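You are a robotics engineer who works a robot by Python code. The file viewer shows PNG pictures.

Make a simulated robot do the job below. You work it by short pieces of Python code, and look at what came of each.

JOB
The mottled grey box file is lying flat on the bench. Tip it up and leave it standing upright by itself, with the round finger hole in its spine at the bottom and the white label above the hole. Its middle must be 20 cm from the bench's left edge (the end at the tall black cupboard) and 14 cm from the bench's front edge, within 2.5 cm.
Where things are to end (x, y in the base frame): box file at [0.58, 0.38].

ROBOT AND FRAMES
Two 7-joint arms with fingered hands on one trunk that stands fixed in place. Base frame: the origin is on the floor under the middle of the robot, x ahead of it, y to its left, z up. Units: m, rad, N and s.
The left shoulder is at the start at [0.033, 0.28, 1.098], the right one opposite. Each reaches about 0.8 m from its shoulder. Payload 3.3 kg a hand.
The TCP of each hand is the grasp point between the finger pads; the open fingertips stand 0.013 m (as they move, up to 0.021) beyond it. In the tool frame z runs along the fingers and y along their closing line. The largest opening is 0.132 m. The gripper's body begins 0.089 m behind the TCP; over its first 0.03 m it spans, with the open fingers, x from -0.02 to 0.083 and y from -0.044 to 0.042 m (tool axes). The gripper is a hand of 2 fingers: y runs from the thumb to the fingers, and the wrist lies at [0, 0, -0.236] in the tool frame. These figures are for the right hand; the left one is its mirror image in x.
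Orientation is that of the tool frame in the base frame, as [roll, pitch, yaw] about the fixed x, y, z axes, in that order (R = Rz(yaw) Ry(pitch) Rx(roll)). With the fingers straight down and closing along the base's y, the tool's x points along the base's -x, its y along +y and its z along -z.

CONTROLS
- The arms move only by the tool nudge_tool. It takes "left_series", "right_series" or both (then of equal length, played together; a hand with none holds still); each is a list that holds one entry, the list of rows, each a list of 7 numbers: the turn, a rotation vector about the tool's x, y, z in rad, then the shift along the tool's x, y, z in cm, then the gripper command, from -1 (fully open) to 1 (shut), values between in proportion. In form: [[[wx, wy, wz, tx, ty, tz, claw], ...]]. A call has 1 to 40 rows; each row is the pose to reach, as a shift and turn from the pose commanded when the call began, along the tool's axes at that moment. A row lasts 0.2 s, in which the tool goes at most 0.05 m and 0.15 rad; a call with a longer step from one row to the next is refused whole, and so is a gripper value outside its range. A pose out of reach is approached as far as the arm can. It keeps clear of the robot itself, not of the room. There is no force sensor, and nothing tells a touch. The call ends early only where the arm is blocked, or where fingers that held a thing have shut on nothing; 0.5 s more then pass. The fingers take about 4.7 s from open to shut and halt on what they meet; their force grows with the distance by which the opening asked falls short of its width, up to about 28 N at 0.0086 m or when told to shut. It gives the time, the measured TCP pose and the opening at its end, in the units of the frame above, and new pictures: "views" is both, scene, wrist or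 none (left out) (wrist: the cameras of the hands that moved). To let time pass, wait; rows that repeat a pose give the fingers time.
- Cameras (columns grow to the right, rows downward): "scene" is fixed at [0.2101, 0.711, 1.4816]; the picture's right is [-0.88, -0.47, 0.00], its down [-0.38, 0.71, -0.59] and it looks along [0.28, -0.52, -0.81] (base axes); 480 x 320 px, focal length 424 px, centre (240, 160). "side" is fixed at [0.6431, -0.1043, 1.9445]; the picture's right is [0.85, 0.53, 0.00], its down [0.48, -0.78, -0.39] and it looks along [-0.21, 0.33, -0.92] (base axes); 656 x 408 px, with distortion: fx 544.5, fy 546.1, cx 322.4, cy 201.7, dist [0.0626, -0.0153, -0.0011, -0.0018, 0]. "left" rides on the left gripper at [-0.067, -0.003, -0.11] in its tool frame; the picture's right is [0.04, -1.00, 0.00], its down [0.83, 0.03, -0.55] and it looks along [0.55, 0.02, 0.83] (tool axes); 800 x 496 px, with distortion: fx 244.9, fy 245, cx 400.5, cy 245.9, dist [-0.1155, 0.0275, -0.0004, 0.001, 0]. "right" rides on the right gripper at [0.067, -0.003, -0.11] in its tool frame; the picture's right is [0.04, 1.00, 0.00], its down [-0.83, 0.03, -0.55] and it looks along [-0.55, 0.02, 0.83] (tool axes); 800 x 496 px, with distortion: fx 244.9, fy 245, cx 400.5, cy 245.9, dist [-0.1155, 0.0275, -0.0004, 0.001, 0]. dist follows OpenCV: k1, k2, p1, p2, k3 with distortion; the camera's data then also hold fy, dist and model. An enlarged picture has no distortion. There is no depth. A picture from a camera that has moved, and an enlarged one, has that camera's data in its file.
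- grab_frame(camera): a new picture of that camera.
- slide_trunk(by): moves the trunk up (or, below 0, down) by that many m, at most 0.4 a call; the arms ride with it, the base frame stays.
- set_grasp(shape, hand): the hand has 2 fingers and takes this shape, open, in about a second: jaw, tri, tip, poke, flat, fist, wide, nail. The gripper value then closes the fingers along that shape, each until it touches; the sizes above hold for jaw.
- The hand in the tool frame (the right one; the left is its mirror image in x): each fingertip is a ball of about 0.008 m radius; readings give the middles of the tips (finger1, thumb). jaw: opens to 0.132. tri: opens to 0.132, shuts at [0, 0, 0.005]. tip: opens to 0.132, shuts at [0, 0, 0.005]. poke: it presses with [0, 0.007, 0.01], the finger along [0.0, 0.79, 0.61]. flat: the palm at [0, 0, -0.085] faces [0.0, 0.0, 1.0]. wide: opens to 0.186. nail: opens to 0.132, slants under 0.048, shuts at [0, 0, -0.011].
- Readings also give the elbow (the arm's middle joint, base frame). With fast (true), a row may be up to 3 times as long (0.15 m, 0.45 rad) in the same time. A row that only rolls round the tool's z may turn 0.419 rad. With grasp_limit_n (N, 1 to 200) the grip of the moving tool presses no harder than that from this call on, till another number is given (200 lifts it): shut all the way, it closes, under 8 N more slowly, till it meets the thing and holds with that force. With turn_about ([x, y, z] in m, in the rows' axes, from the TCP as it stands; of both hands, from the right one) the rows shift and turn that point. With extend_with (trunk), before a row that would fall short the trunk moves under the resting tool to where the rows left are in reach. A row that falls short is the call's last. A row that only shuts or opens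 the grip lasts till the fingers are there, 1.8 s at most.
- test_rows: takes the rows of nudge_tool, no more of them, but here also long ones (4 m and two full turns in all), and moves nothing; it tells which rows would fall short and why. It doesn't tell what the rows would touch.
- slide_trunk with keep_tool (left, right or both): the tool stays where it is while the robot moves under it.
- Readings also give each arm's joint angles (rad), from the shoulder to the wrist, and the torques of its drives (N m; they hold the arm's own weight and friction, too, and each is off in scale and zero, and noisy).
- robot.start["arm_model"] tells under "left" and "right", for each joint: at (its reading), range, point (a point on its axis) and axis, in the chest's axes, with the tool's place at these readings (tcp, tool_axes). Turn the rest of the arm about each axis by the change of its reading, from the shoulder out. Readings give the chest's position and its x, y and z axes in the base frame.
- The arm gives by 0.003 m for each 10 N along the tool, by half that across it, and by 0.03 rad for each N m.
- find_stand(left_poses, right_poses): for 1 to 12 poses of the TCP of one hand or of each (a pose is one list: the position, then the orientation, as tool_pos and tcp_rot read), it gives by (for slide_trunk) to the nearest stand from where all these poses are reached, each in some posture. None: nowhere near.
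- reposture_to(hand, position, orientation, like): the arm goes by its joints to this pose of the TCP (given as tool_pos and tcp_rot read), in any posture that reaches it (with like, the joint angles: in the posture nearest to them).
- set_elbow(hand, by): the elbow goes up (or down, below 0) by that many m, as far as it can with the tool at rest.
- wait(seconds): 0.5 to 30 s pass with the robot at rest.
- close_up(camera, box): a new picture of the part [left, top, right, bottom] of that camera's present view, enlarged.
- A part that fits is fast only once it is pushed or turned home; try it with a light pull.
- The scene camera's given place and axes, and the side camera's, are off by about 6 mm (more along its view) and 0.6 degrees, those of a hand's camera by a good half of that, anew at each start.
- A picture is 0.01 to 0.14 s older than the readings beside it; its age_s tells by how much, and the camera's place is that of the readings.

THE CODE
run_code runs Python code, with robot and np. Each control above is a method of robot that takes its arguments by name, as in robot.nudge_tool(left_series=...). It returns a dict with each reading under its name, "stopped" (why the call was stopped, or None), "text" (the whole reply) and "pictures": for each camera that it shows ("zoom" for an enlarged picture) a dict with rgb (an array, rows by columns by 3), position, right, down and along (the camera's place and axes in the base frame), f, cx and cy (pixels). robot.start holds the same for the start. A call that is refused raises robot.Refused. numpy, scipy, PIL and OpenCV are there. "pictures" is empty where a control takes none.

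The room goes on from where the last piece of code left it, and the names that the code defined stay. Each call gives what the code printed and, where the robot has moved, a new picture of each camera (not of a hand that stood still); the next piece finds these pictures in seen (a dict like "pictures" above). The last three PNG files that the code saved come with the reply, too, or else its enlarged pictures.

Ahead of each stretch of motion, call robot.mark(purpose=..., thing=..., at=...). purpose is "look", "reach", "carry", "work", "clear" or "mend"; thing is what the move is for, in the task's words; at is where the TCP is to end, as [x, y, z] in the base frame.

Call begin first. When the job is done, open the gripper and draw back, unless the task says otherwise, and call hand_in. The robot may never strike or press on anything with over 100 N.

Request:
begin()

```text
The code runs in /workdir/runs/start0.
time_s: 0.0
left_tool_pos: [0.3937, 0.407, 1.0757]
left_tcp_rot: [-3.14, -0.001, -3.141]
left_finger_gap: 0.1319
left_shape: jaw
left_fingertips: [[0.0005, 0.0737, 0.0052], [-0.0007, -0.0751, 0.0051]]
left_joint angles: [2.628, -0.049, 2.159, 1.318, 1.464, 1.07, -1.011]
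left_joint torques: [12.02, -1.74, -2.17, -4.41, 0.0, 0.1, -0.04]
left_elbow: [0.2068, 0.2916, 1.3379]
right_tool_pos: [0.3469, 0.003, 0.9548]
right_tcp_rot: [-3.141, -0.002, -3.141]
right_finger_gap: 0.1318
right_shape: jaw
right_fingertips: [[0.0005, 0.0734, 0.0055], [-0.0003, -0.0744, 0.0047]]
right_joint angles: [2.229, -0.199, -1.682, 1.372, -1.461, 0.616, 1.573]
right_joint torques: [7.43, 4.75, 3.21, -2.48, -0.01, 0.15, -0.03]
right_elbow: [0.268, -0.1942, 1.2544]
trunk travel left (down, up): [-0.38, 0.381]
chest position: [0.0179, 0.0013, 1.0976]
chest axes: [[0.9979, -0.0003, -0.065], [0.0002, 1.0, -0.0015], [0.065, 0.0015, 0.9979]]
at 0 s; pictures: scene, right, left, side
```

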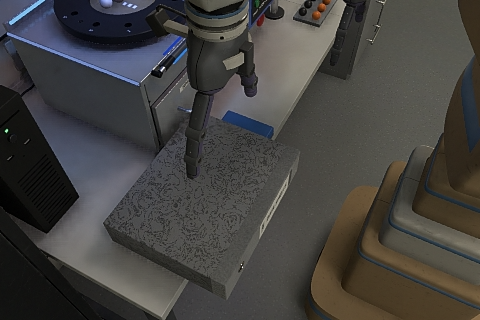

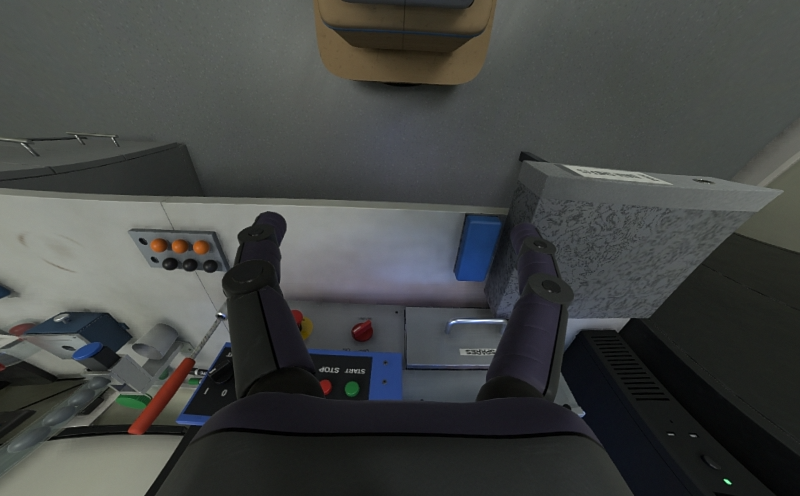

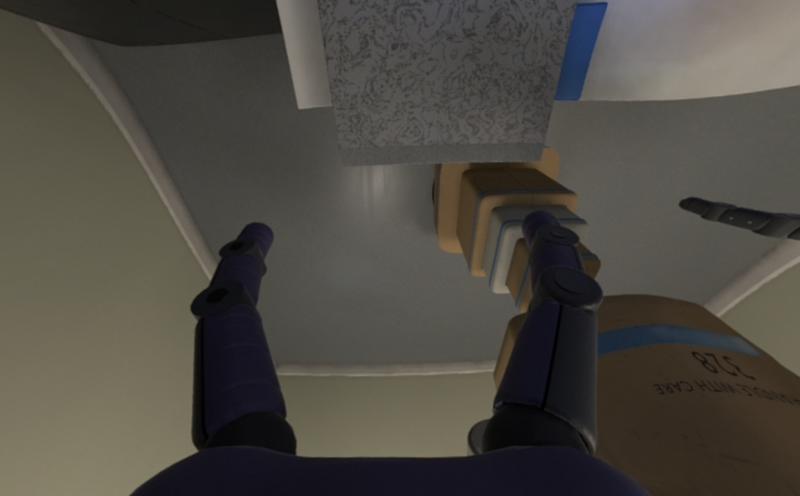

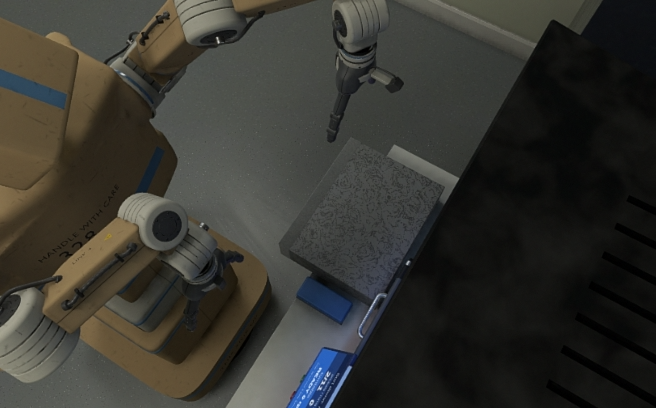

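```python
import json
from PIL import Image
S=robot.start
for k,v in S.items():
    if k not in('pictures','text'): print(k,v)
for k,p in S['pictures'].items():
    print(k,{a:b for a,b in p.items() if a!='rgb'})
    Image.fromarray(p['rgb']).save(f'/workdir/runs/start0/s_{k}.png')
z1=robot.close_up(camera='scene',box=[80,90,330,320])
z2=robot.close_up(camera='side',box=[260,120,480,340])
z3=robot.close_up(camera='right',box=[440,120,800,340])
for i,z in enumerate((z1,z2,z3)):
    p=z['pictures']['zoom'];print({a:b for a,b in p.items() if a!='rgb'},p['rgb'].shape)
    Image.fromarray(p['rgb']).save(f'z{i+1}.png')
```

```text
stopped None
time_s 0.0
left_tool_pos [0.3937, 0.407, 1.0757]
left_tcp_rot [-3.14, -0.001, -3.141]
left_finger_gap 0.1319
left_shape jaw
left_fingertips [[0.0005, 0.0737, 0.0052], [-0.0007, -0.0751, 0.0051]]
left_joint angles [2.628, -0.049, 2.159, 1.318, 1.464, 1.07, -1.011]
left_joint torques [12.02, -1.74, -2.17, -4.41, 0.0, 0.1, -0.04]
left_elbow [0.2068, 0.2916, 1.3379]
right_tool_pos [0.3469, 0.003, 0.9548]
right_tcp_rot [-3.141, -0.002, -3.141]
right_finger_gap 0.1318
right_shape jaw
right_fingertips [[0.0005, 0.0734, 0.0055], [-0.0003, -0.0744, 0.0047]]
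right_joint angles [2.229, -0.199, -1.682, 1.372, -1.461, 0.616, 1.573]
right_joint torques [7.43, 4.75, 3.21, -2.48, -0.01, 0.15, -0.03]
right_elbow [0.268, -0.1942, 1.2544]
trunk travel left (down, up) [-0.38, 0.381]
chest position [0.0179, 0.0013, 1.0976]
chest axes [[0.9979, -0.0003, -0.065], [0.0002, 1.0, -0.0015], [0.065, 0.0015, 0.9979]]
arm_model {'left': {'at': [2.62777, -0.04939, 2.15862, 1.31842, 1.46346, 1.06989, -1.01089], 'range': [[-1.15192, 2.96706], [-0.40143, 2.56563], [-2.56563, 2.56563], [0.03491, 2.51327], [-1.46608, 1.46608], [-2.00713, 2.00713], [-3.00197, 3.00197]], 'point': [[0.0157, 0.2125, 0.0011], [0.0157, 0.2785, 0.0012], [0.0583, 0.2741, 0.0773], [0.172, 0.2873, 0.2484], [0.3025, 0.437, 0.2722], [0.3573, 0.4041, 0.2418], [0.3611, 0.4042, 0.187]], 'axis': [[0.0001, -1.0, -0.0015], [-0.8727, -0.0008, 0.4882], [-0.4876, 0.0506, -0.8716], [-0.713, 0.5531, 0.431], [-0.3463, 0.2567, -0.9023], [0.5299, 0.8472, 0.0377], [-0.068, -0.0019, 0.9977]], 'slides': [False, False, False, False, False, False, False], 'tcp': [0.3734, 0.4045, 0.006], 'tool_axes': [[-0.9977, 0.0001, -0.068], [0.0, 1.0, 0.0019], [0.068, 0.0019, -0.9977]]}, 'right': {'at': [2.22844, -0.19984, -1.68162, 1.37113, -1.46171, 0.61593, 1.57219], 'range': [[-1.15192, 2.96706], [-0.40143, 2.56563], [-2.56563, 2.56563], [0.03491, 2.51327], [-1.46608, 1.46608], [-2.00713, 2.00713], [-3.00197, 3.00197]], 'point': [[0.0158, -0.2158, 0.0004], [0.0158, -0.2819, 0.0003], [0.0834, -0.2646, 0.053], [0.2385, -0.1968, 0.1699], [0.2738, 0.0001, 0.1713], [0.3185, 0.0002, 0.1164], [0.3222, 0.0003, 0.0615]], 'axis': [[0.0001, -1.0, -0.0015], [0.6143, 0.0013, -0.7891], [0.7733, 0.1976, 0.6024], [-0.6279, 0.1072, 0.7709], [0.7754, 0.0004, 0.6315], [-0.0014, 1.0, 0.001], [0.0675, 0.0011, -0.9977]], 'slides':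 [False, False, False, False, False, False, False], 'tcp': [0.3345, 0.0005, -0.1194], 'tool_axes': [[-0.9977, 0.0001, -0.0675], [0.0, 1.0, 0.0011], [0.0675, 0.0011, -0.9977]]}}
scene {'position': array([0.2101, 0.711 , 1.4816]), 'right': array([-0.8829, -0.4695,  0.    ]), 'down': array([-0.3782,  0.7112, -0.5926]), 'along': array([ 0.2782, -0.5232, -0.8055]), 'f': 423.7, 'cx': 240.0, 'cy': 160.0, 'age_s': 0.041}
right {'position': array([2.7950e-01, 7.0000e-04, 1.0652e+00]), 'right': array([-0.041 ,  0.9992, -0.0021]), 'down': array([0.8332, 0.0354, 0.5519]), 'along': array([ 0.5515,  0.0209, -0.8339]), 'f': 244.9, 'cx': 400.5, 'cy': 245.9, 'fy': 245.0, 'dist': array([-0.1155,  0.0275, -0.0004,  0.001 ,  0.    ]), 'model': 'radial', 'age_s': 0.021}
left {'position': array([0.4607, 0.4047, 1.1874]), 'right': array([-0.0412, -0.9992,  0.0018]), 'down': array([-0.8315,  0.0353,  0.5543]), 'along': array([-0.5539,  0.0213, -0.8323]), 'f': 244.9, 'cx': 400.5, 'cy': 245.9, 'fy': 245.0, 'dist': array([-0.1155,  0.0275, -0.0004,  0.001 ,  0.    ]), 'model': 'radial', 'age_s': 0.04}
side {'position': array([ 0.6431, -0.1043,  1.9445]), 'right': array([0.8504, 0.5261, 0.    ]), 'down': array([ 0.4838, -0.7821, -0.3927]), 'along': array([-0.2066,  0.3339, -0.9197]), 'f': 544.5, 'cx': 322.4, 'cy': 201.7, 'fy': 546.1, 'dist': array([ 0.0626, -0.0153, -0.0011, -0.0018,  0.    ]), 'model': 'radial', 'age_s': 0.091}
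{'position': array([0.2101, 0.711 , 1.4816]), 'right': array([-0.8829, -0.4695,  0.    ]), 'down': array([-0.3782,  0.7112, -0.5926]), 'along': array([ 0.2782, -0.5232, -0.8055]), 'f': 589.5, 'cx': 288.7, 'cy': 97.4, 'age_s': 0.041} (320, 480, 3)
{'position': array([ 0.6431, -0.1043,  1.9445]), 'right': array([0.8504, 0.5261, 0.    ]), 'down': array([ 0.4838, -0.7821, -0.3927]), 'along': array([-0.2066,  0.3339, -0.9197]), 'f': 1024.5, 'cx': 238.7, 'cy': 152.9, 'age_s': 0.091} (412, 656, 3)
{'position': array([2.7950e-01, 7.0000e-04, 1.0652e+00]), 'right': array([-0.041 ,  0.9992, -0.0021]), 'down': array([0.8332, 0.0354, 0.5519]), 'along': array([ 0.5515,  0.0209, -0.8339]), 'f': 494.1, 'cx': -80.0, 'cy': 285.7, 'age_s': 0.021} (499, 800, 3)
at 0 s; pictures: z1.png, z2.png, z3.png
```

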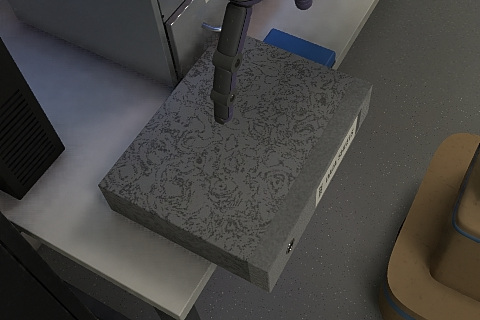

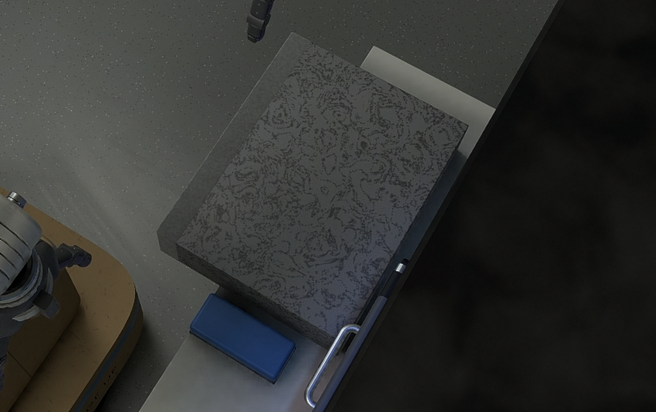

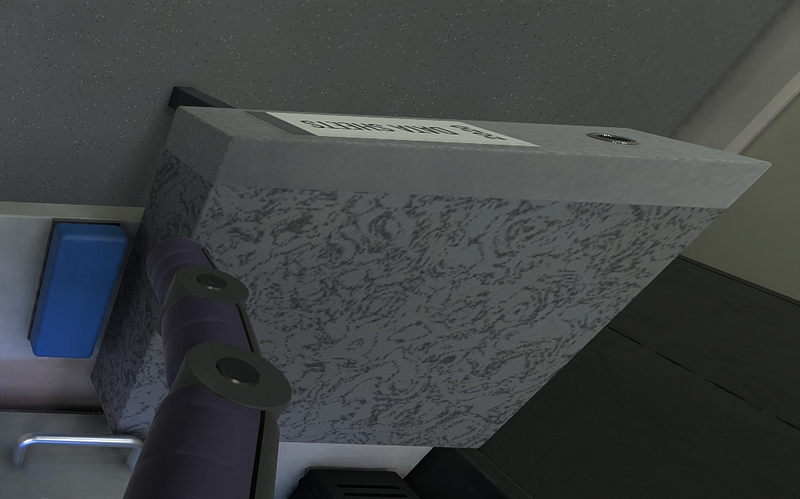

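```python
import cv2
def zoom(cam,box,name,scale=2):
    p=robot.close_up(camera=cam,box=box)['pictures']['zoom']
    p=dict(p)
    im=Image.fromarray(p['rgb']); im=im.resize((int(im.width*scale),int(im.height*scale)),Image.BICUBIC)
    p['f']*=scale; p['cx']=(p['cx'])*scale; p['cy']=p['cy']*scale
    a=np.asarray(im).astype(float)/255
    a=(np.clip(a*1.25,0,1)**0.75*255).astype(np.uint8)
    p['rgb']=a
    Image.fromarray(a).save(name)
    return p
def ray(p,u,v):
    if p.get('dist') is not None:
        K=np.array([[p['f'],0,p['cx']],[0,p.get('fy',p['f']),p['cy']],[0,0,1]])
        x,y=cv2.undistortPointsIter(np.array([[[u,v]]],float),K,np.array(p['dist']),None,None,(3,100,1e-9))[0,0]
    else:
        x,y=(u-p['cx'])/p['f'],(v-p['cy'])/p['f']
    d=np.array(p['along'])+x*np.array(p['right'])+y*np.array(p['down'])
    return np.array(p['position']),d/np.linalg.norm(d)
def onz(p,u,v,z):
    o,d=ray(p,u,v);return o+d*(z-o[2])/d[2]
def tri(*obs):
    A=np.zeros((3,3));b=np.zeros(3);rs=[ray(*o) for o in obs]
    for o,d in rs:
        M=np.eye(3)-np.outer(d,d);A+=M;b+=M@o
    X=np.linalg.solve(A,b)
    return X.round(4),[round(np.linalg.norm(np.cross(X-o,d)),4) for o,d in rs]
def proj(p,X):
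    d=np.array(X)-p['position'];x=d@p['right']/(d@p['along']);y=d@p['down']/(d@p['along'])
    if p.get('dist') is not None:
        k1,k2,p1,p2,k3=p['dist'];r2=x*x+y*y;s=1+k1*r2+k2*r2*r2
        x,y=x*s+2*p1*x*y+p2*(r2+2*x*x),y*s+p1*(r2+2*y*y)+2*p2*x*y
    return np.array([p['cx']+p['f']*x,p['cy']+p.get('fy',p['f'])*y])
A=zoom('scene',[80,100,330,320],'z1.png',2.5)
B=zoom('side',[260,120,480,340],'z2.png',2)
C=zoom('right',[440,120,800,340],'z3.png',1.5)
```

```text
at 0 s; pictures: z1.png, z2.png, z3.png
```

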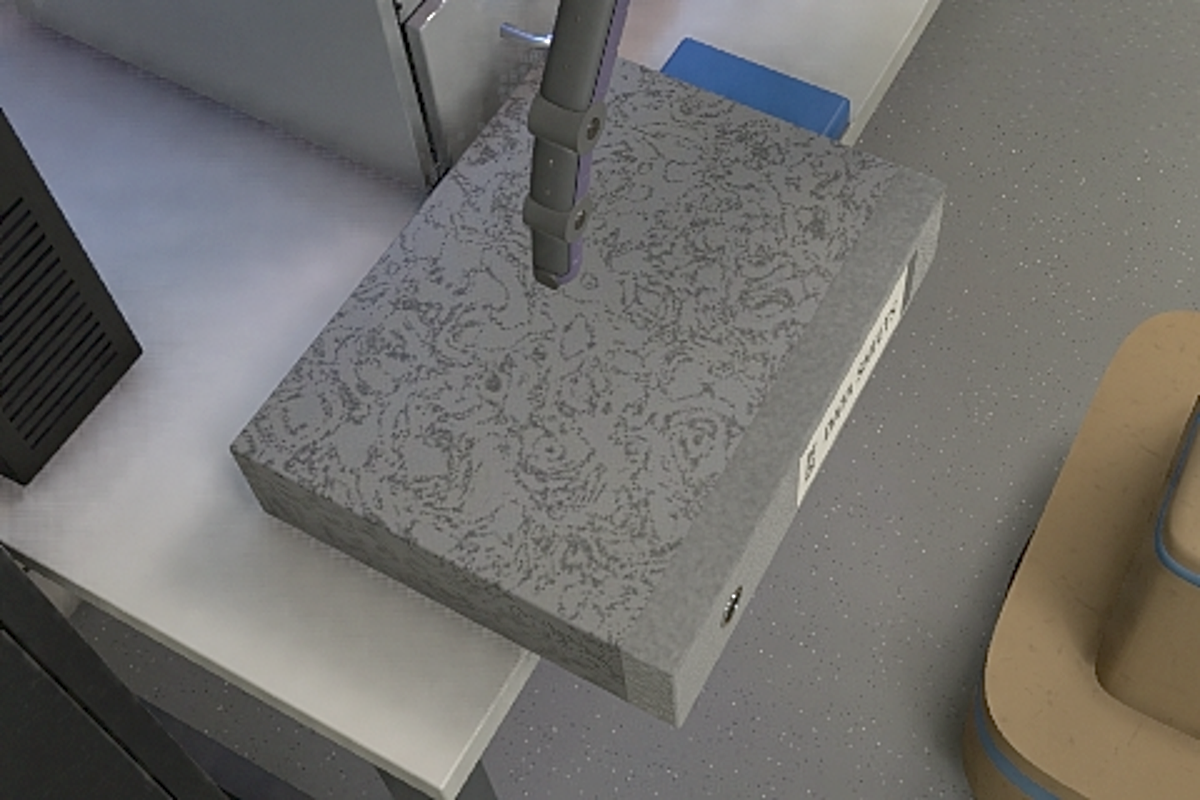

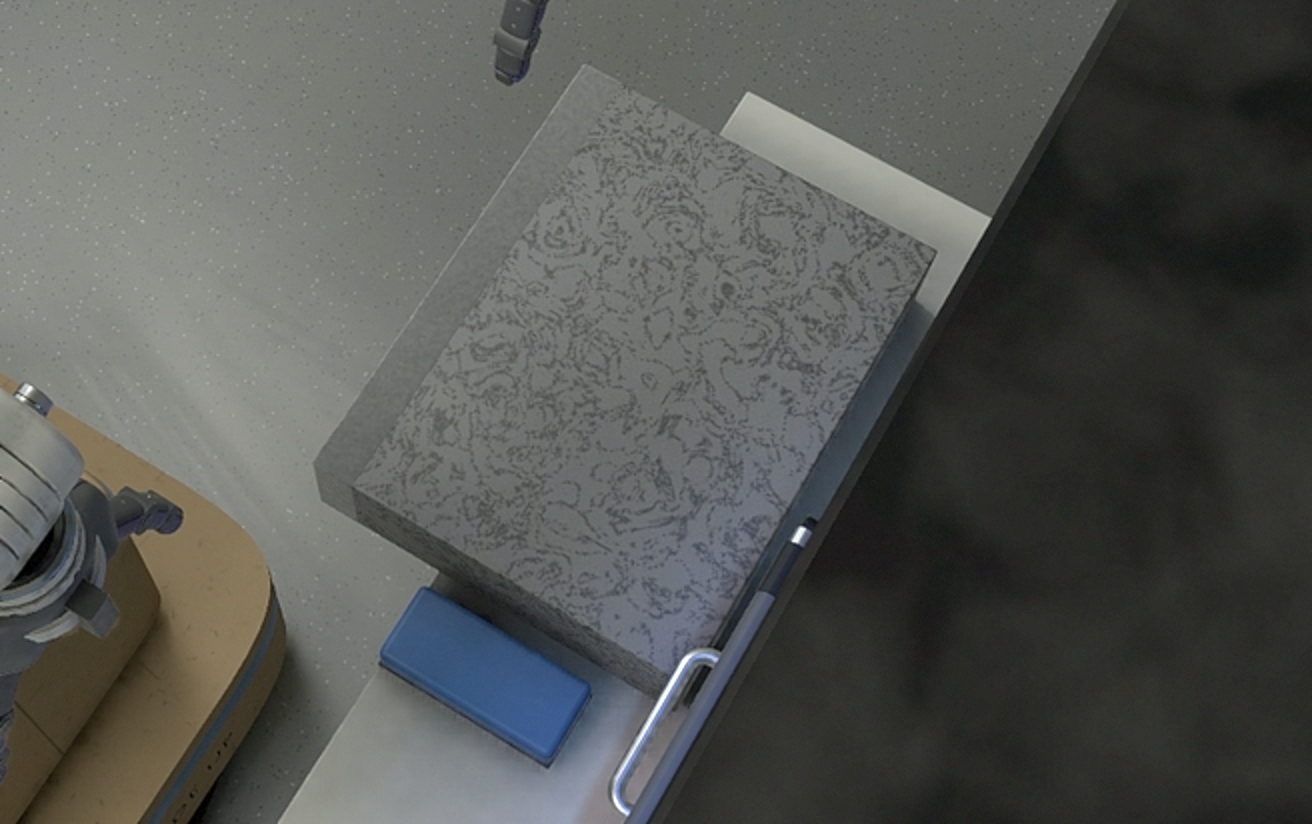

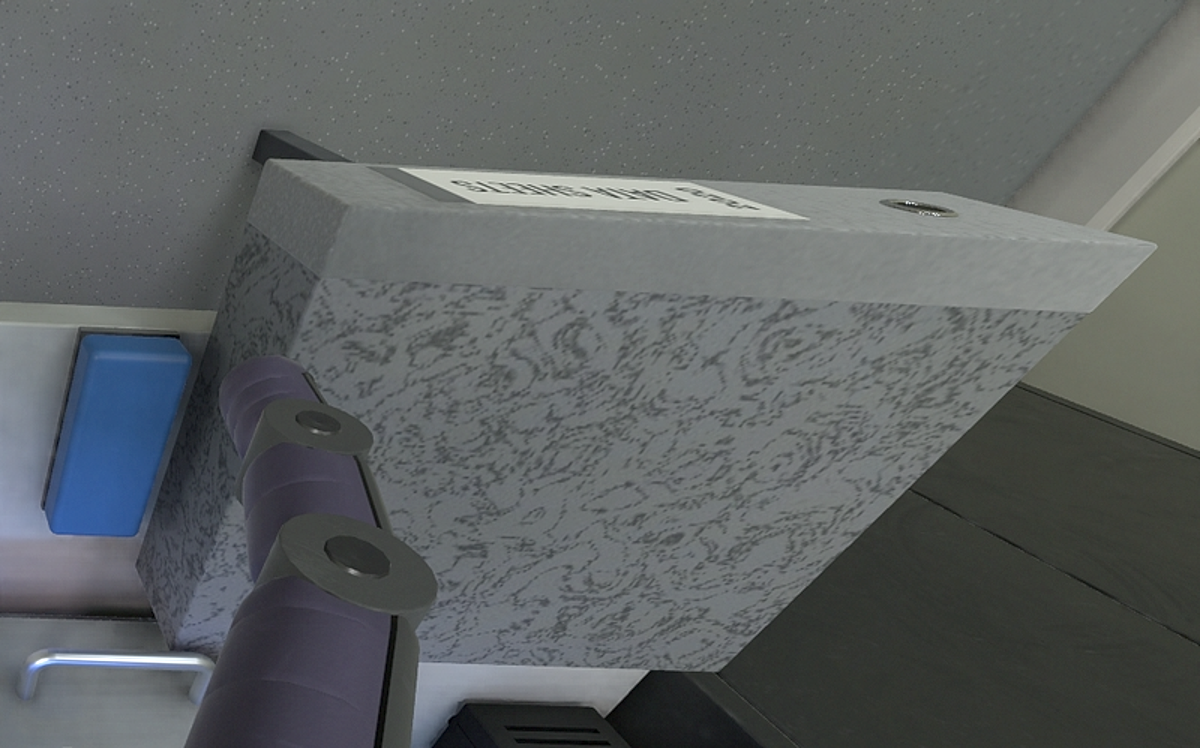

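```python
L0=S['pictures']['left'];R0=S['pictures']['right'];SC=S['pictures']['scene'];SD=S['pictures']['side']
print('top spine left',tri((A,673,672),(B,585,65),(C,1157,246),(L0,343,166)))
print('top spine right',tri((A,945,186),(B,314,464),(C,349,206),(L0,541,160)))
print('top back left',tri((A,231,447),(B,937,251),(C,718,671)))
print('top back right',tri((B,690,682),(C,178,648)))
print('bot spine left',tri((A,677,727),(C,942,192)))
print('bot spine right',tri((A,935,256),(B,322,501),(C,268,159)))
print('bench corner',tri((A,442,789),(B,748,92),(L0,299,108)))
print('blue',tri((A,687,38),(B,549,760),(C,52,533)), tri((A,849,100),(B,381,655),(C,84,337)))
D=zoom('scene',[0,0,240,160],'z1.png',2.5)
E=zoom('right',[380,260,720,496],'z2.png',1.5)
F=zoom('left',[260,0,620,200],'z3.png',1.5)
```

```text
top spine left (array([0.3543, 0.5001, 0.7846]), [np.float64(0.0034), np.float64(0.0028), np.float64(0.0046), np.float64(0.0032)])
top spine right (array([0.3544, 0.178 , 0.7869]), [np.float64(0.0038), np.float64(0.0002), np.float64(0.0019), np.float64(0.0031)])
top back left (array([0.6086, 0.5002, 0.7828]), [np.float64(0.003), np.float64(0.0023), np.float64(0.0046)])
top back right (array([0.6084, 0.1828, 0.7827]), [np.float64(0.0002), np.float64(0.0002)])
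bot spine left (array([0.3541, 0.501 , 0.7128]), [np.float64(0.0041), np.float64(0.0041)])
bot spine right (array([0.3534, 0.1787, 0.7153]), [np.float64(0.0032), np.float64(0.0012), np.float64(0.0029)])
bench corner (array([0.4404, 0.5819, 0.7064]), [np.float64(0.0027), np.float64(0.0029), np.float64(0.0055)])
blue (array([0.56  , 0.1108, 0.7401]), [np.float64(0.002), np.float64(0.001), np.float64(0.0021)]) (array([0.4416, 0.109 , 0.7356]), [np.float64(0.0018), np.float64(0.0022), np.float64(0.0026)])
at 0 s; pictures: z1.png, z2.png, z3.png
```

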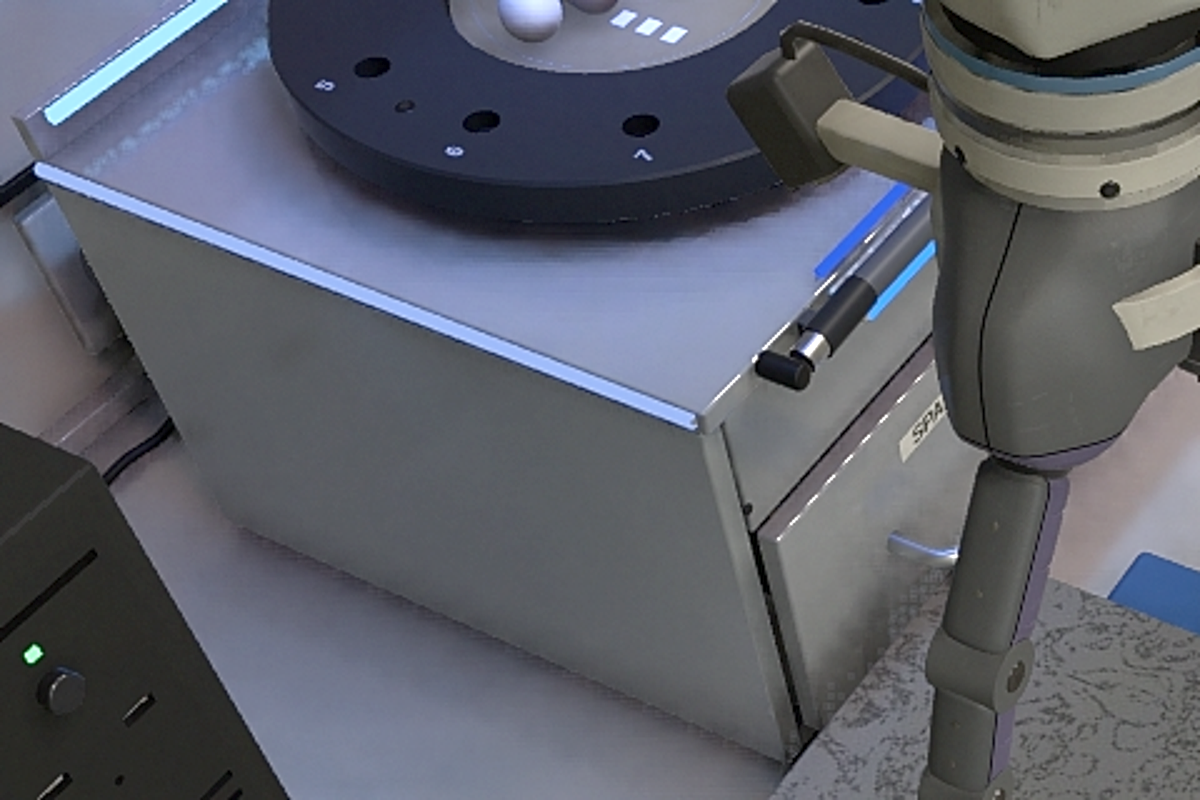

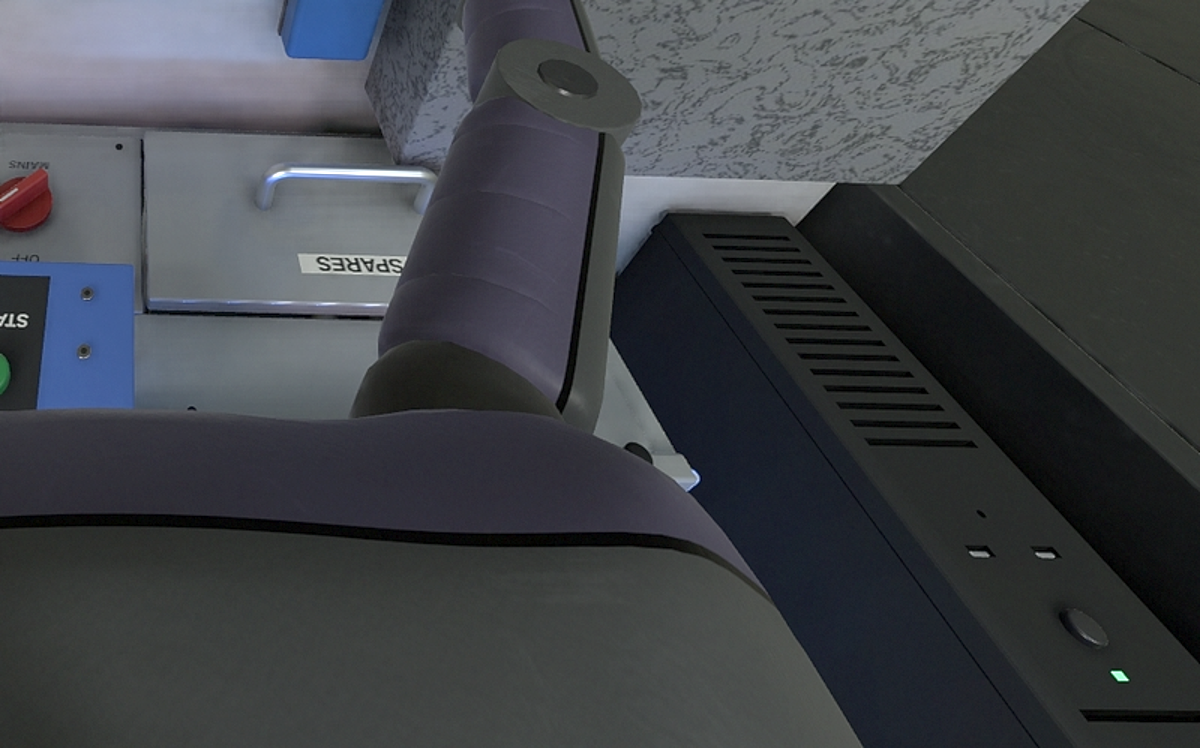

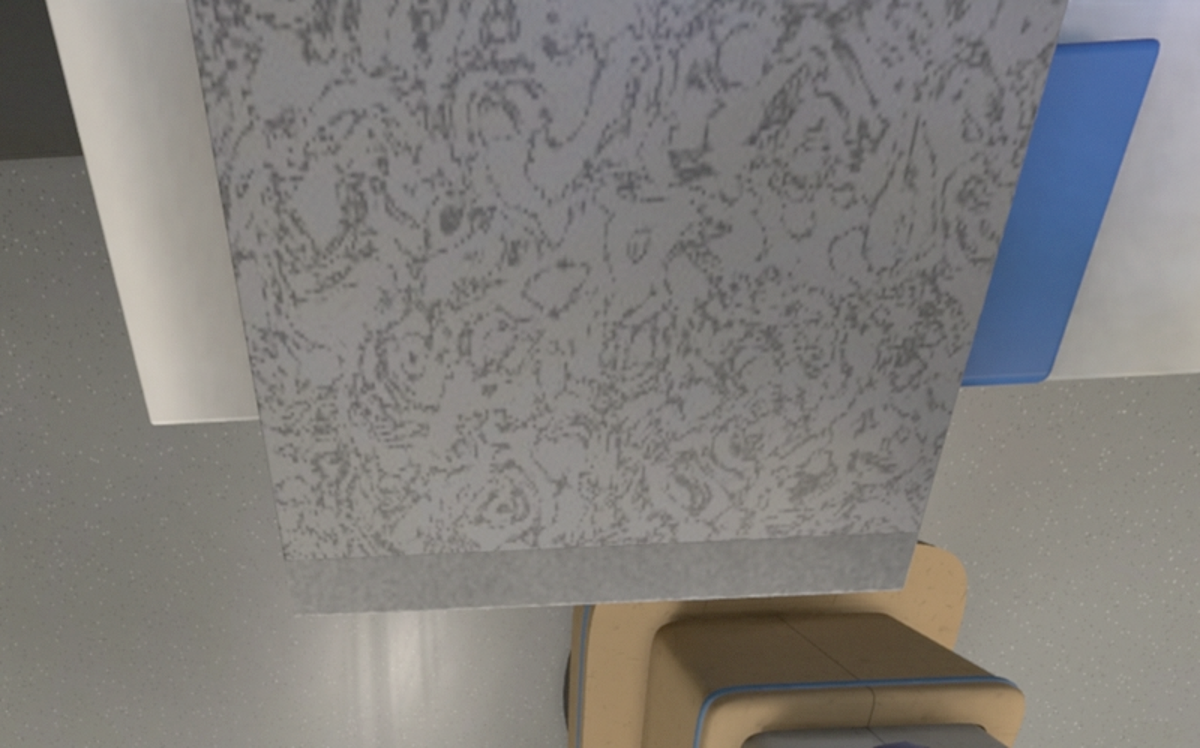

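```python
np.set_printoptions(precision=4,suppress=True,linewidth=150)
zb=0.71
print('PC front corners',onz(A,142,352,zb),onz(A,24,485,zb),onz(E,668,212,zb),onz(E,783,216,zb))
print('machine base',onz(D,785,765,zb),onz(D,235,525,zb),onz(E,150,130,zb))
print('machine deck corner',tri((D,703,420),(E,697,475)))
print('handle end',tri((D,800,375),(B,808,523),(E,637,452)))
print('drawer handle',tri((D,950,555),(B,695,657),(E,432,177)))
for z in (1.3,1.5,1.7): print('roof corner',z,onz(SD,552,20,z),onz(SD,340,400,z))
print('cupboard floor',onz(L0,282,33,0),onz(L0,130,45,0),onz(L0,45,22,0))
print('wall', onz(L0,110,90,0),onz(L0,215,260,0),onz(L0,380,362,0))
print('bench edge under',onz(A,442,789,zb),onz(A,530,652,zb),onz(A,920,10,zb))
from scipy.spatial.transform import Rotation as Rot, Slerp
from scipy.optimize import least_squares
AM=S['arm_model']
def fk(q,hand='left',st=S):
    m=AM[hand];R=np.eye(3);t=np.zeros(3);pts=[]
    for i in range(7):
        p=np.array(m['point'][i]);a=np.array(m['axis'][i]);a/=np.linalg.norm(a)
        pts.append(R@p+t)
        Ri=Rot.from_rotvec(a*(q[i]-m['at'][i])).as_matrix()
        t=t+R@(p-Ri@p);R=R@Ri
    Cc=np.array(st['chest axes']).T;c=np.array(st['chest position'])
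    P=Cc@(R@np.array(m['tcp'])+t)+c;RR=Cc@R@np.array(m['tool_axes']).T
    return P,RR,np.array([Cc@p+c for p in pts])
q0=np.array(S['left_joint angles'])
print(fk(q0))
Rg=np.array([[0,1,0],[0,0,1],[1,0,0]],float).T
Rf=Rot.from_rotvec([-np.pi/2,0,0]).as_matrix()@Rg
eul=lambda R:Rot.from_matrix(R).as_euler('xyz')
print(eul(Rg),Rf)
import warnings;warnings.simplefilter('ignore')
r=robot.find_stand(left_poses=[[0.32,0.32,0.7475,*eul(Rg)],[0.415,0.32,0.7475,*eul(Rg)],[0.513,0.38,0.89,*eul(Rf)],[0.41,0.38,0.89,*eul(Rf)]])
print(r['text'])
```

```text
PC front corners [0.733  0.4561 0.71  ] [0.7333 0.5531 0.71  ] [0.7449 0.4646 0.71  ] [0.7459 0.5624 0.71  ]
machine base [0.6536 0.2814 0.71  ] [0.9826 0.2856 0.71  ] [0.6661 0.0308 0.71  ]
machine deck corner (array([0.6473, 0.2838, 0.9303]), [np.float64(0.001), np.float64(0.001)])
handle end (array([0.6262, 0.248 , 0.931 ]), [np.float64(0.0013), np.float64(0.0028), np.float64(0.0026)])
drawer handle (array([0.6064, 0.1958, 0.7941]), [np.float64(0.0024), np.float64(0.0029), np.float64(0.0011)])
roof corner 1.3 [0.6338 0.5544 1.3   ] [ 0.6403 -0.0625  1.3   ]
roof corner 1.5 [0.6367 0.35   1.5   ] [ 0.6412 -0.0755  1.5   ]
roof corner 1.7 [0.6396 0.1456 1.7   ] [ 0.642  -0.0885  1.7   ]
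cupboard floor [0.6959 0.8612 0.    ] [0.6995 1.4995 0.    ] [0.7447 1.7429 0.    ]
wall [0.56   1.6998 0.    ] [-0.3888  1.6444  0.    ] [-1.5566  0.668   0.    ]
bench edge under [0.4371 0.5809 0.71  ] [0.4361 0.5024 0.71  ] [ 0.4429 -0.0102  0.71  ]
(array([0.391 , 0.4056, 1.0788]), array([[-1.    ,  0.0012,  0.0032],
       [ 0.0012,  1.    , -0.    ],
       [-0.0032, -0.    , -1.    ]]), array([[0.0337, 0.2138, 1.0974],
       [0.0337, 0.2798, 1.0974],
       [0.0811, 0.2755, 1.1705],
       [0.2057, 0.289 , 1.3339],
       [0.3375, 0.4387, 1.349 ],
       [0.3902, 0.4057, 1.3151],
       [0.3905, 0.4057, 1.2602]]))
[1.5708 0.     1.5708] [[ 0.  0.  1.]
 [ 0.  1.  0.]
 [-1.  0.  0.]]
by: 0.0
at 0 s; pictures: scene, side
```

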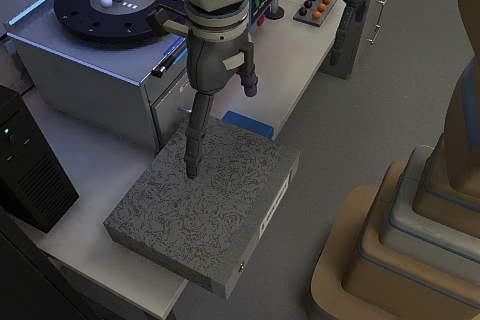

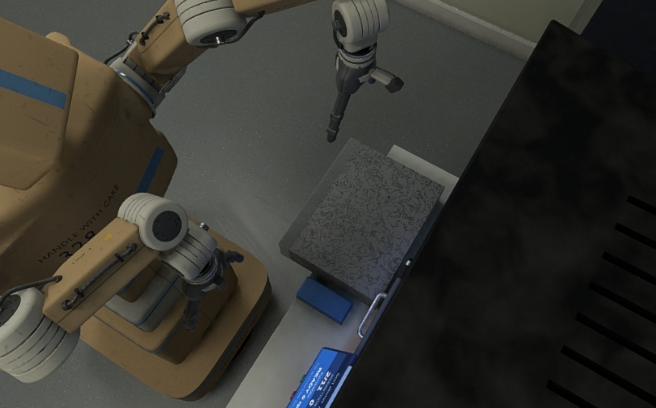

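```python
G=zoom('side',[340,250,430,345],'z1.png',1.8)
H=zoom('right',[430,270,540,360],'z2.png',1.5)
I=zoom('scene',[160,85,230,135],'z3.png',2.4)
```

```text
at 0 s; pictures: z1.png, z2.png, z3.png
```

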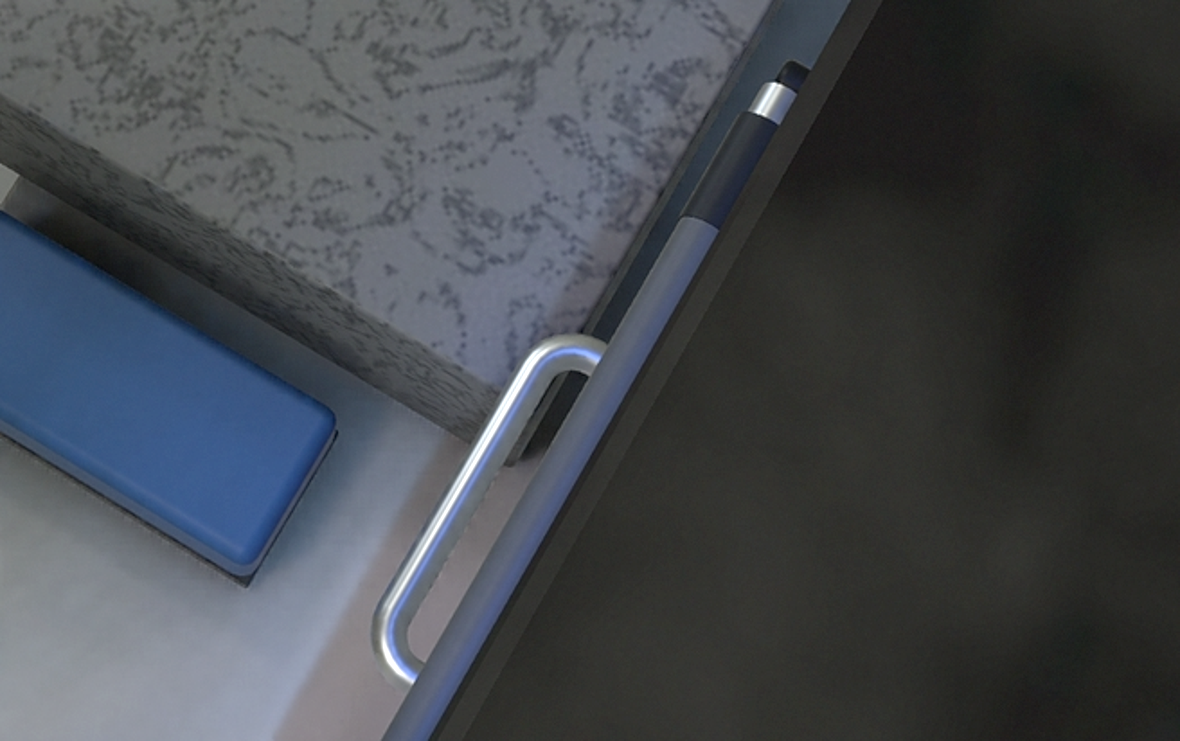

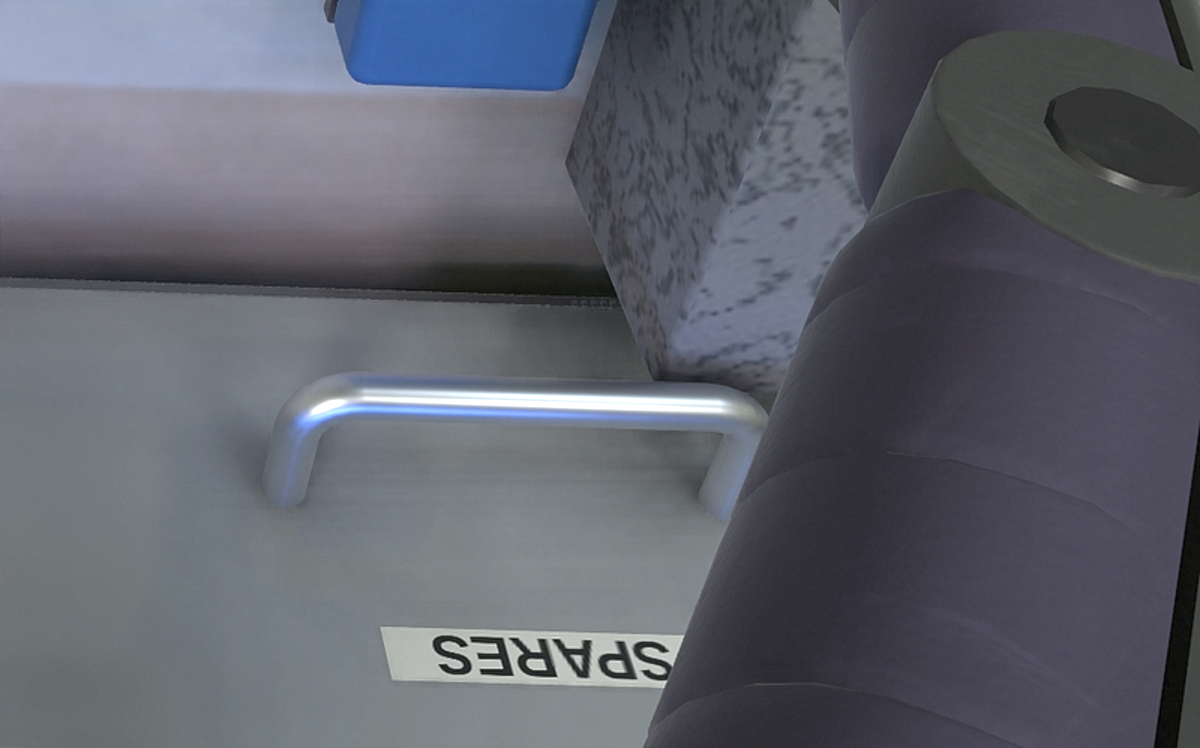

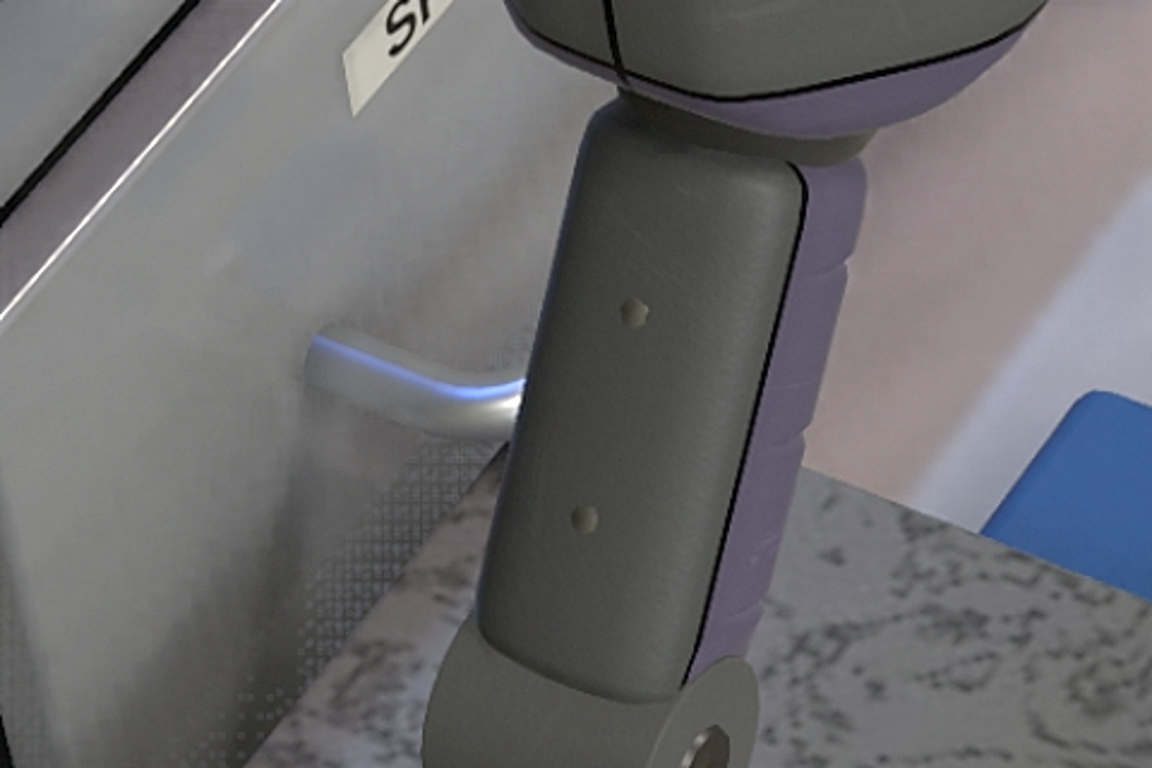

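```python
print('handle',tri((G,555,352),(H,740,410),(I,470,410)),tri((G,390,630),(H,315,400)))
lo,hi=np.array(AM['left']['range']).T
def ik(P,R,qi,w=0.0,qr=None,st=S):
    def f(q):
        p,r,_=fk(q,'left',st)
        e=np.r_[(p-P)*3,Rot.from_matrix(r@R.T).as_rotvec()]
        return np.r_[e,w*(q-(qi if qr is None else qr))]
    s=least_squares(f,np.clip(qi,lo+1e-3,hi-1e-3),bounds=(lo,hi))
    return s.x,np.linalg.norm(s.fun[:6])
rng=np.random.default_rng(0)
Rg2=Rg@Rot.from_rotvec([0,0,np.pi]).as_matrix()
for nm,P,R in (('pre',[0.32,0.32,0.7475],Rg),('grasp',[0.415,0.32,0.7475],Rg),('final',[0.513,0.38,0.89],Rf)):
    sols=[]
    for i in range(40):
        q,e=ik(np.array(P),R,rng.uniform(lo,hi),1e-4)
        if e<2e-3: sols.append(q)
    print(nm,len(sols))
    for q in sorted(sols,key=lambda q:q[2]): print(q.round(2),fk(q)[2][3].round(3))
```

```text
handle (array([0.6086, 0.1967, 0.7913]), [np.float64(0.0047), np.float64(0.002), np.float64(0.0044)]) (array([0.6042, 0.1026, 0.797 ]), [np.float64(0.0032), np.float64(0.0032)])
pre 14
[-0.14  0.81 -1.36  1.86  1.47  0.11  0.52] [-0.004  0.471  0.879]
[-0.14  0.81 -1.36  1.86  1.47  0.11  0.52] [-0.004  0.471  0.879]
[-0.14  0.81 -1.36  1.86  1.47  0.11  0.52] [-0.004  0.471  0.879]
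[-0.14  0.81 -1.36  1.86  1.47  0.11  0.52] [-0.004  0.471  0.879]
[-0.36  0.75 -1.01  1.9   1.22  0.2   0.47] [-0.046  0.461  0.882]
[-0.72  0.32 -0.2   1.97  0.4   0.37  0.24] [-0.142  0.367  0.88 ]
[-0.74  0.19 -0.04  1.98  0.18  0.38  0.17] [-0.152  0.334  0.878]
[-0.74  0.09  0.07  1.98  0.02  0.39  0.12] [-0.154  0.308  0.875]
[-0.71 -0.07  0.26  1.97 -0.25  0.38  0.04] [-0.149  0.266  0.87 ]
[-0.54 -0.38  0.7   1.94 -0.82  0.31 -0.13] [-0.104  0.189  0.856]
[-0.51 -0.4   0.75  1.94 -0.86  0.3  -0.15] [-0.099  0.184  0.855]
[-0.51 -0.4   0.75  1.94 -0.86  0.3  -0.15] [-0.099  0.184  0.855]
[-0.51 -0.4   0.75  1.94 -0.86  0.3  -0.15] [-0.099  0.184  0.855]
[2.55 2.56 2.55 1.94 0.86 0.3  0.37] [-0.099  0.428  0.883]
grasp 25
[ 0.29  0.79 -1.61  1.71  1.47 -0.18  0.67] [0.084 0.468 0.879]
[ 0.29  0.79 -1.61  1.71  1.47 -0.18  0.67] [0.084 0.468 0.879]
[ 0.29  0.79 -1.6   1.71  1.46 -0.17  0.67] [0.083 0.468 0.878]
[ 0.24  0.79 -1.53  1.72  1.42 -0.15  0.65] [0.075 0.468 0.877]
[ 0.21  0.79 -1.47  1.73  1.39 -0.13  0.64] [0.069 0.467 0.876]
[ 0.07  0.77 -1.25  1.75  1.25 -0.06  0.6 ] [0.045 0.464 0.87 ]
[-0.02  0.75 -1.1   1.77  1.16 -0.02  0.57] [0.028 0.459 0.866]
[-0.07  0.73 -1.03  1.78  1.1   0.    0.55] [0.019 0.456 0.864]
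[-0.09  0.72 -0.99  1.78  1.08  0.01  0.54] [0.015 0.454 0.863]
[-0.16  0.68 -0.86  1.79  0.98  0.05  0.5 ] [-0.     0.447  0.859]
[-0.33  0.51 -0.49  1.83  0.65  0.14  0.37] [-0.044  0.409  0.847]
[-0.35  0.48 -0.45  1.84  0.6   0.15  0.36] [-0.048  0.404  0.845]
[-0.4   0.36 -0.28  1.85  0.42  0.18  0.28] [-0.064  0.377  0.839]
[-0.42  0.31 -0.2   1.85  0.32  0.19  0.25] [-0.07   0.363  0.837]
[-0.43  0.16 -0.01  1.86  0.09  0.2   0.15] [-0.078  0.325  0.831]
[-0.43  0.12  0.03  1.86  0.03  0.2   0.13] [-0.079  0.316  0.83 ]
[-0.43  0.04  0.13  1.86 -0.09  0.2   0.08] [-0.078  0.295  0.827]
[-0.42  0.    0.17  1.86 -0.15  0.2   0.05] [-0.077  0.286  0.827]
[-0.39 -0.13  0.34  1.85 -0.37  0.18 -0.03] [-0.067  0.251  0.824]
[-0.37 -0.18  0.4   1.85 -0.45  0.17 -0.07] [-0.062  0.239  0.824]
[-0.2  -0.4   0.78  1.81 -0.86  0.09 -0.23] [-0.019  0.184  0.826]
[-0.2  -0.4   0.78  1.81 -0.86  0.09 -0.23] [-0.019  0.184  0.826]
[2.97 2.47 2.31 1.8  0.96 0.05 0.5 ] [-0.004  0.444  0.858]
[2.87 2.56 2.51 1.82 0.79 0.11 0.43] [-0.027  0.427  0.852]
[2.87 2.56 2.51 1.82 0.79 0.11 0.43] [-0.028  0.426  0.852]
final 20
[ 1.35  1.03 -2.46  1.98  1.47 -0.61  2.5 ] [0.186 0.521 1.031]
[ 1.35  1.03 -2.46  1.98  1.47 -0.61  2.5 ] [0.186 0.521 1.031]
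[ 0.16  1.05 -0.78  2.05  0.77 -0.41  2.29] [0.07  0.522 0.937]
[-0.01  0.91 -0.48  2.06  0.58 -0.38  2.23] [0.046 0.502 0.908]
[-0.13  0.54 -0.01  2.07  0.12 -0.34  2.06] [0.015 0.43  0.847]
[-0.12  0.47  0.05  2.07  0.03 -0.34  2.03] [0.014 0.413 0.838]
[-0.11  0.33  0.19  2.07 -0.14 -0.34  1.97] [0.015 0.379 0.823]
[ 0.08 -0.11  0.65  2.05 -0.71 -0.4   1.77] [0.062 0.265 0.807]
[ 0.11 -0.15  0.7   2.05 -0.77 -0.41  1.75] [0.07  0.255 0.808]
[ 0.26 -0.29  0.94  2.03 -1.01 -0.46  1.67] [0.106 0.219 0.82 ]
[ 0.29 -0.31  0.99  2.03 -1.05 -0.47  1.65] [0.114 0.213 0.824]
[ 0.4  -0.37  1.14  2.01 -1.19 -0.52  1.61] [0.137 0.198 0.836]
[ 0.47 -0.4   1.25  2.   -1.28 -0.55  1.58] [0.154 0.191 0.846]
[ 1.41 -0.4   1.94  2.01  1.2  -1.95 -1.53] [0.303 0.19  1.026]
[ 1.42 -0.4   1.96  2.02  1.18 -1.94 -1.53] [0.304 0.191 1.029]
[ 1.44 -0.39  1.99  2.02  1.13 -1.94 -1.51] [0.305 0.192 1.034]
[ 1.57 -0.35  2.17  2.04  0.87 -1.9  -1.43] [0.314 0.202 1.063]
[ 1.71 -0.25  2.43  2.06  0.48 -1.87 -1.29] [0.321 0.225 1.099]
[ 1.78 -0.18  2.57  2.07  0.24 -1.86 -1.21] [0.323 0.243 1.116]
[ 1.78 -0.18  2.57  2.07  0.24 -1.86 -1.21] [0.323 0.243 1.116]
at 0 s; pictures: none, as the robot has not moved
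```

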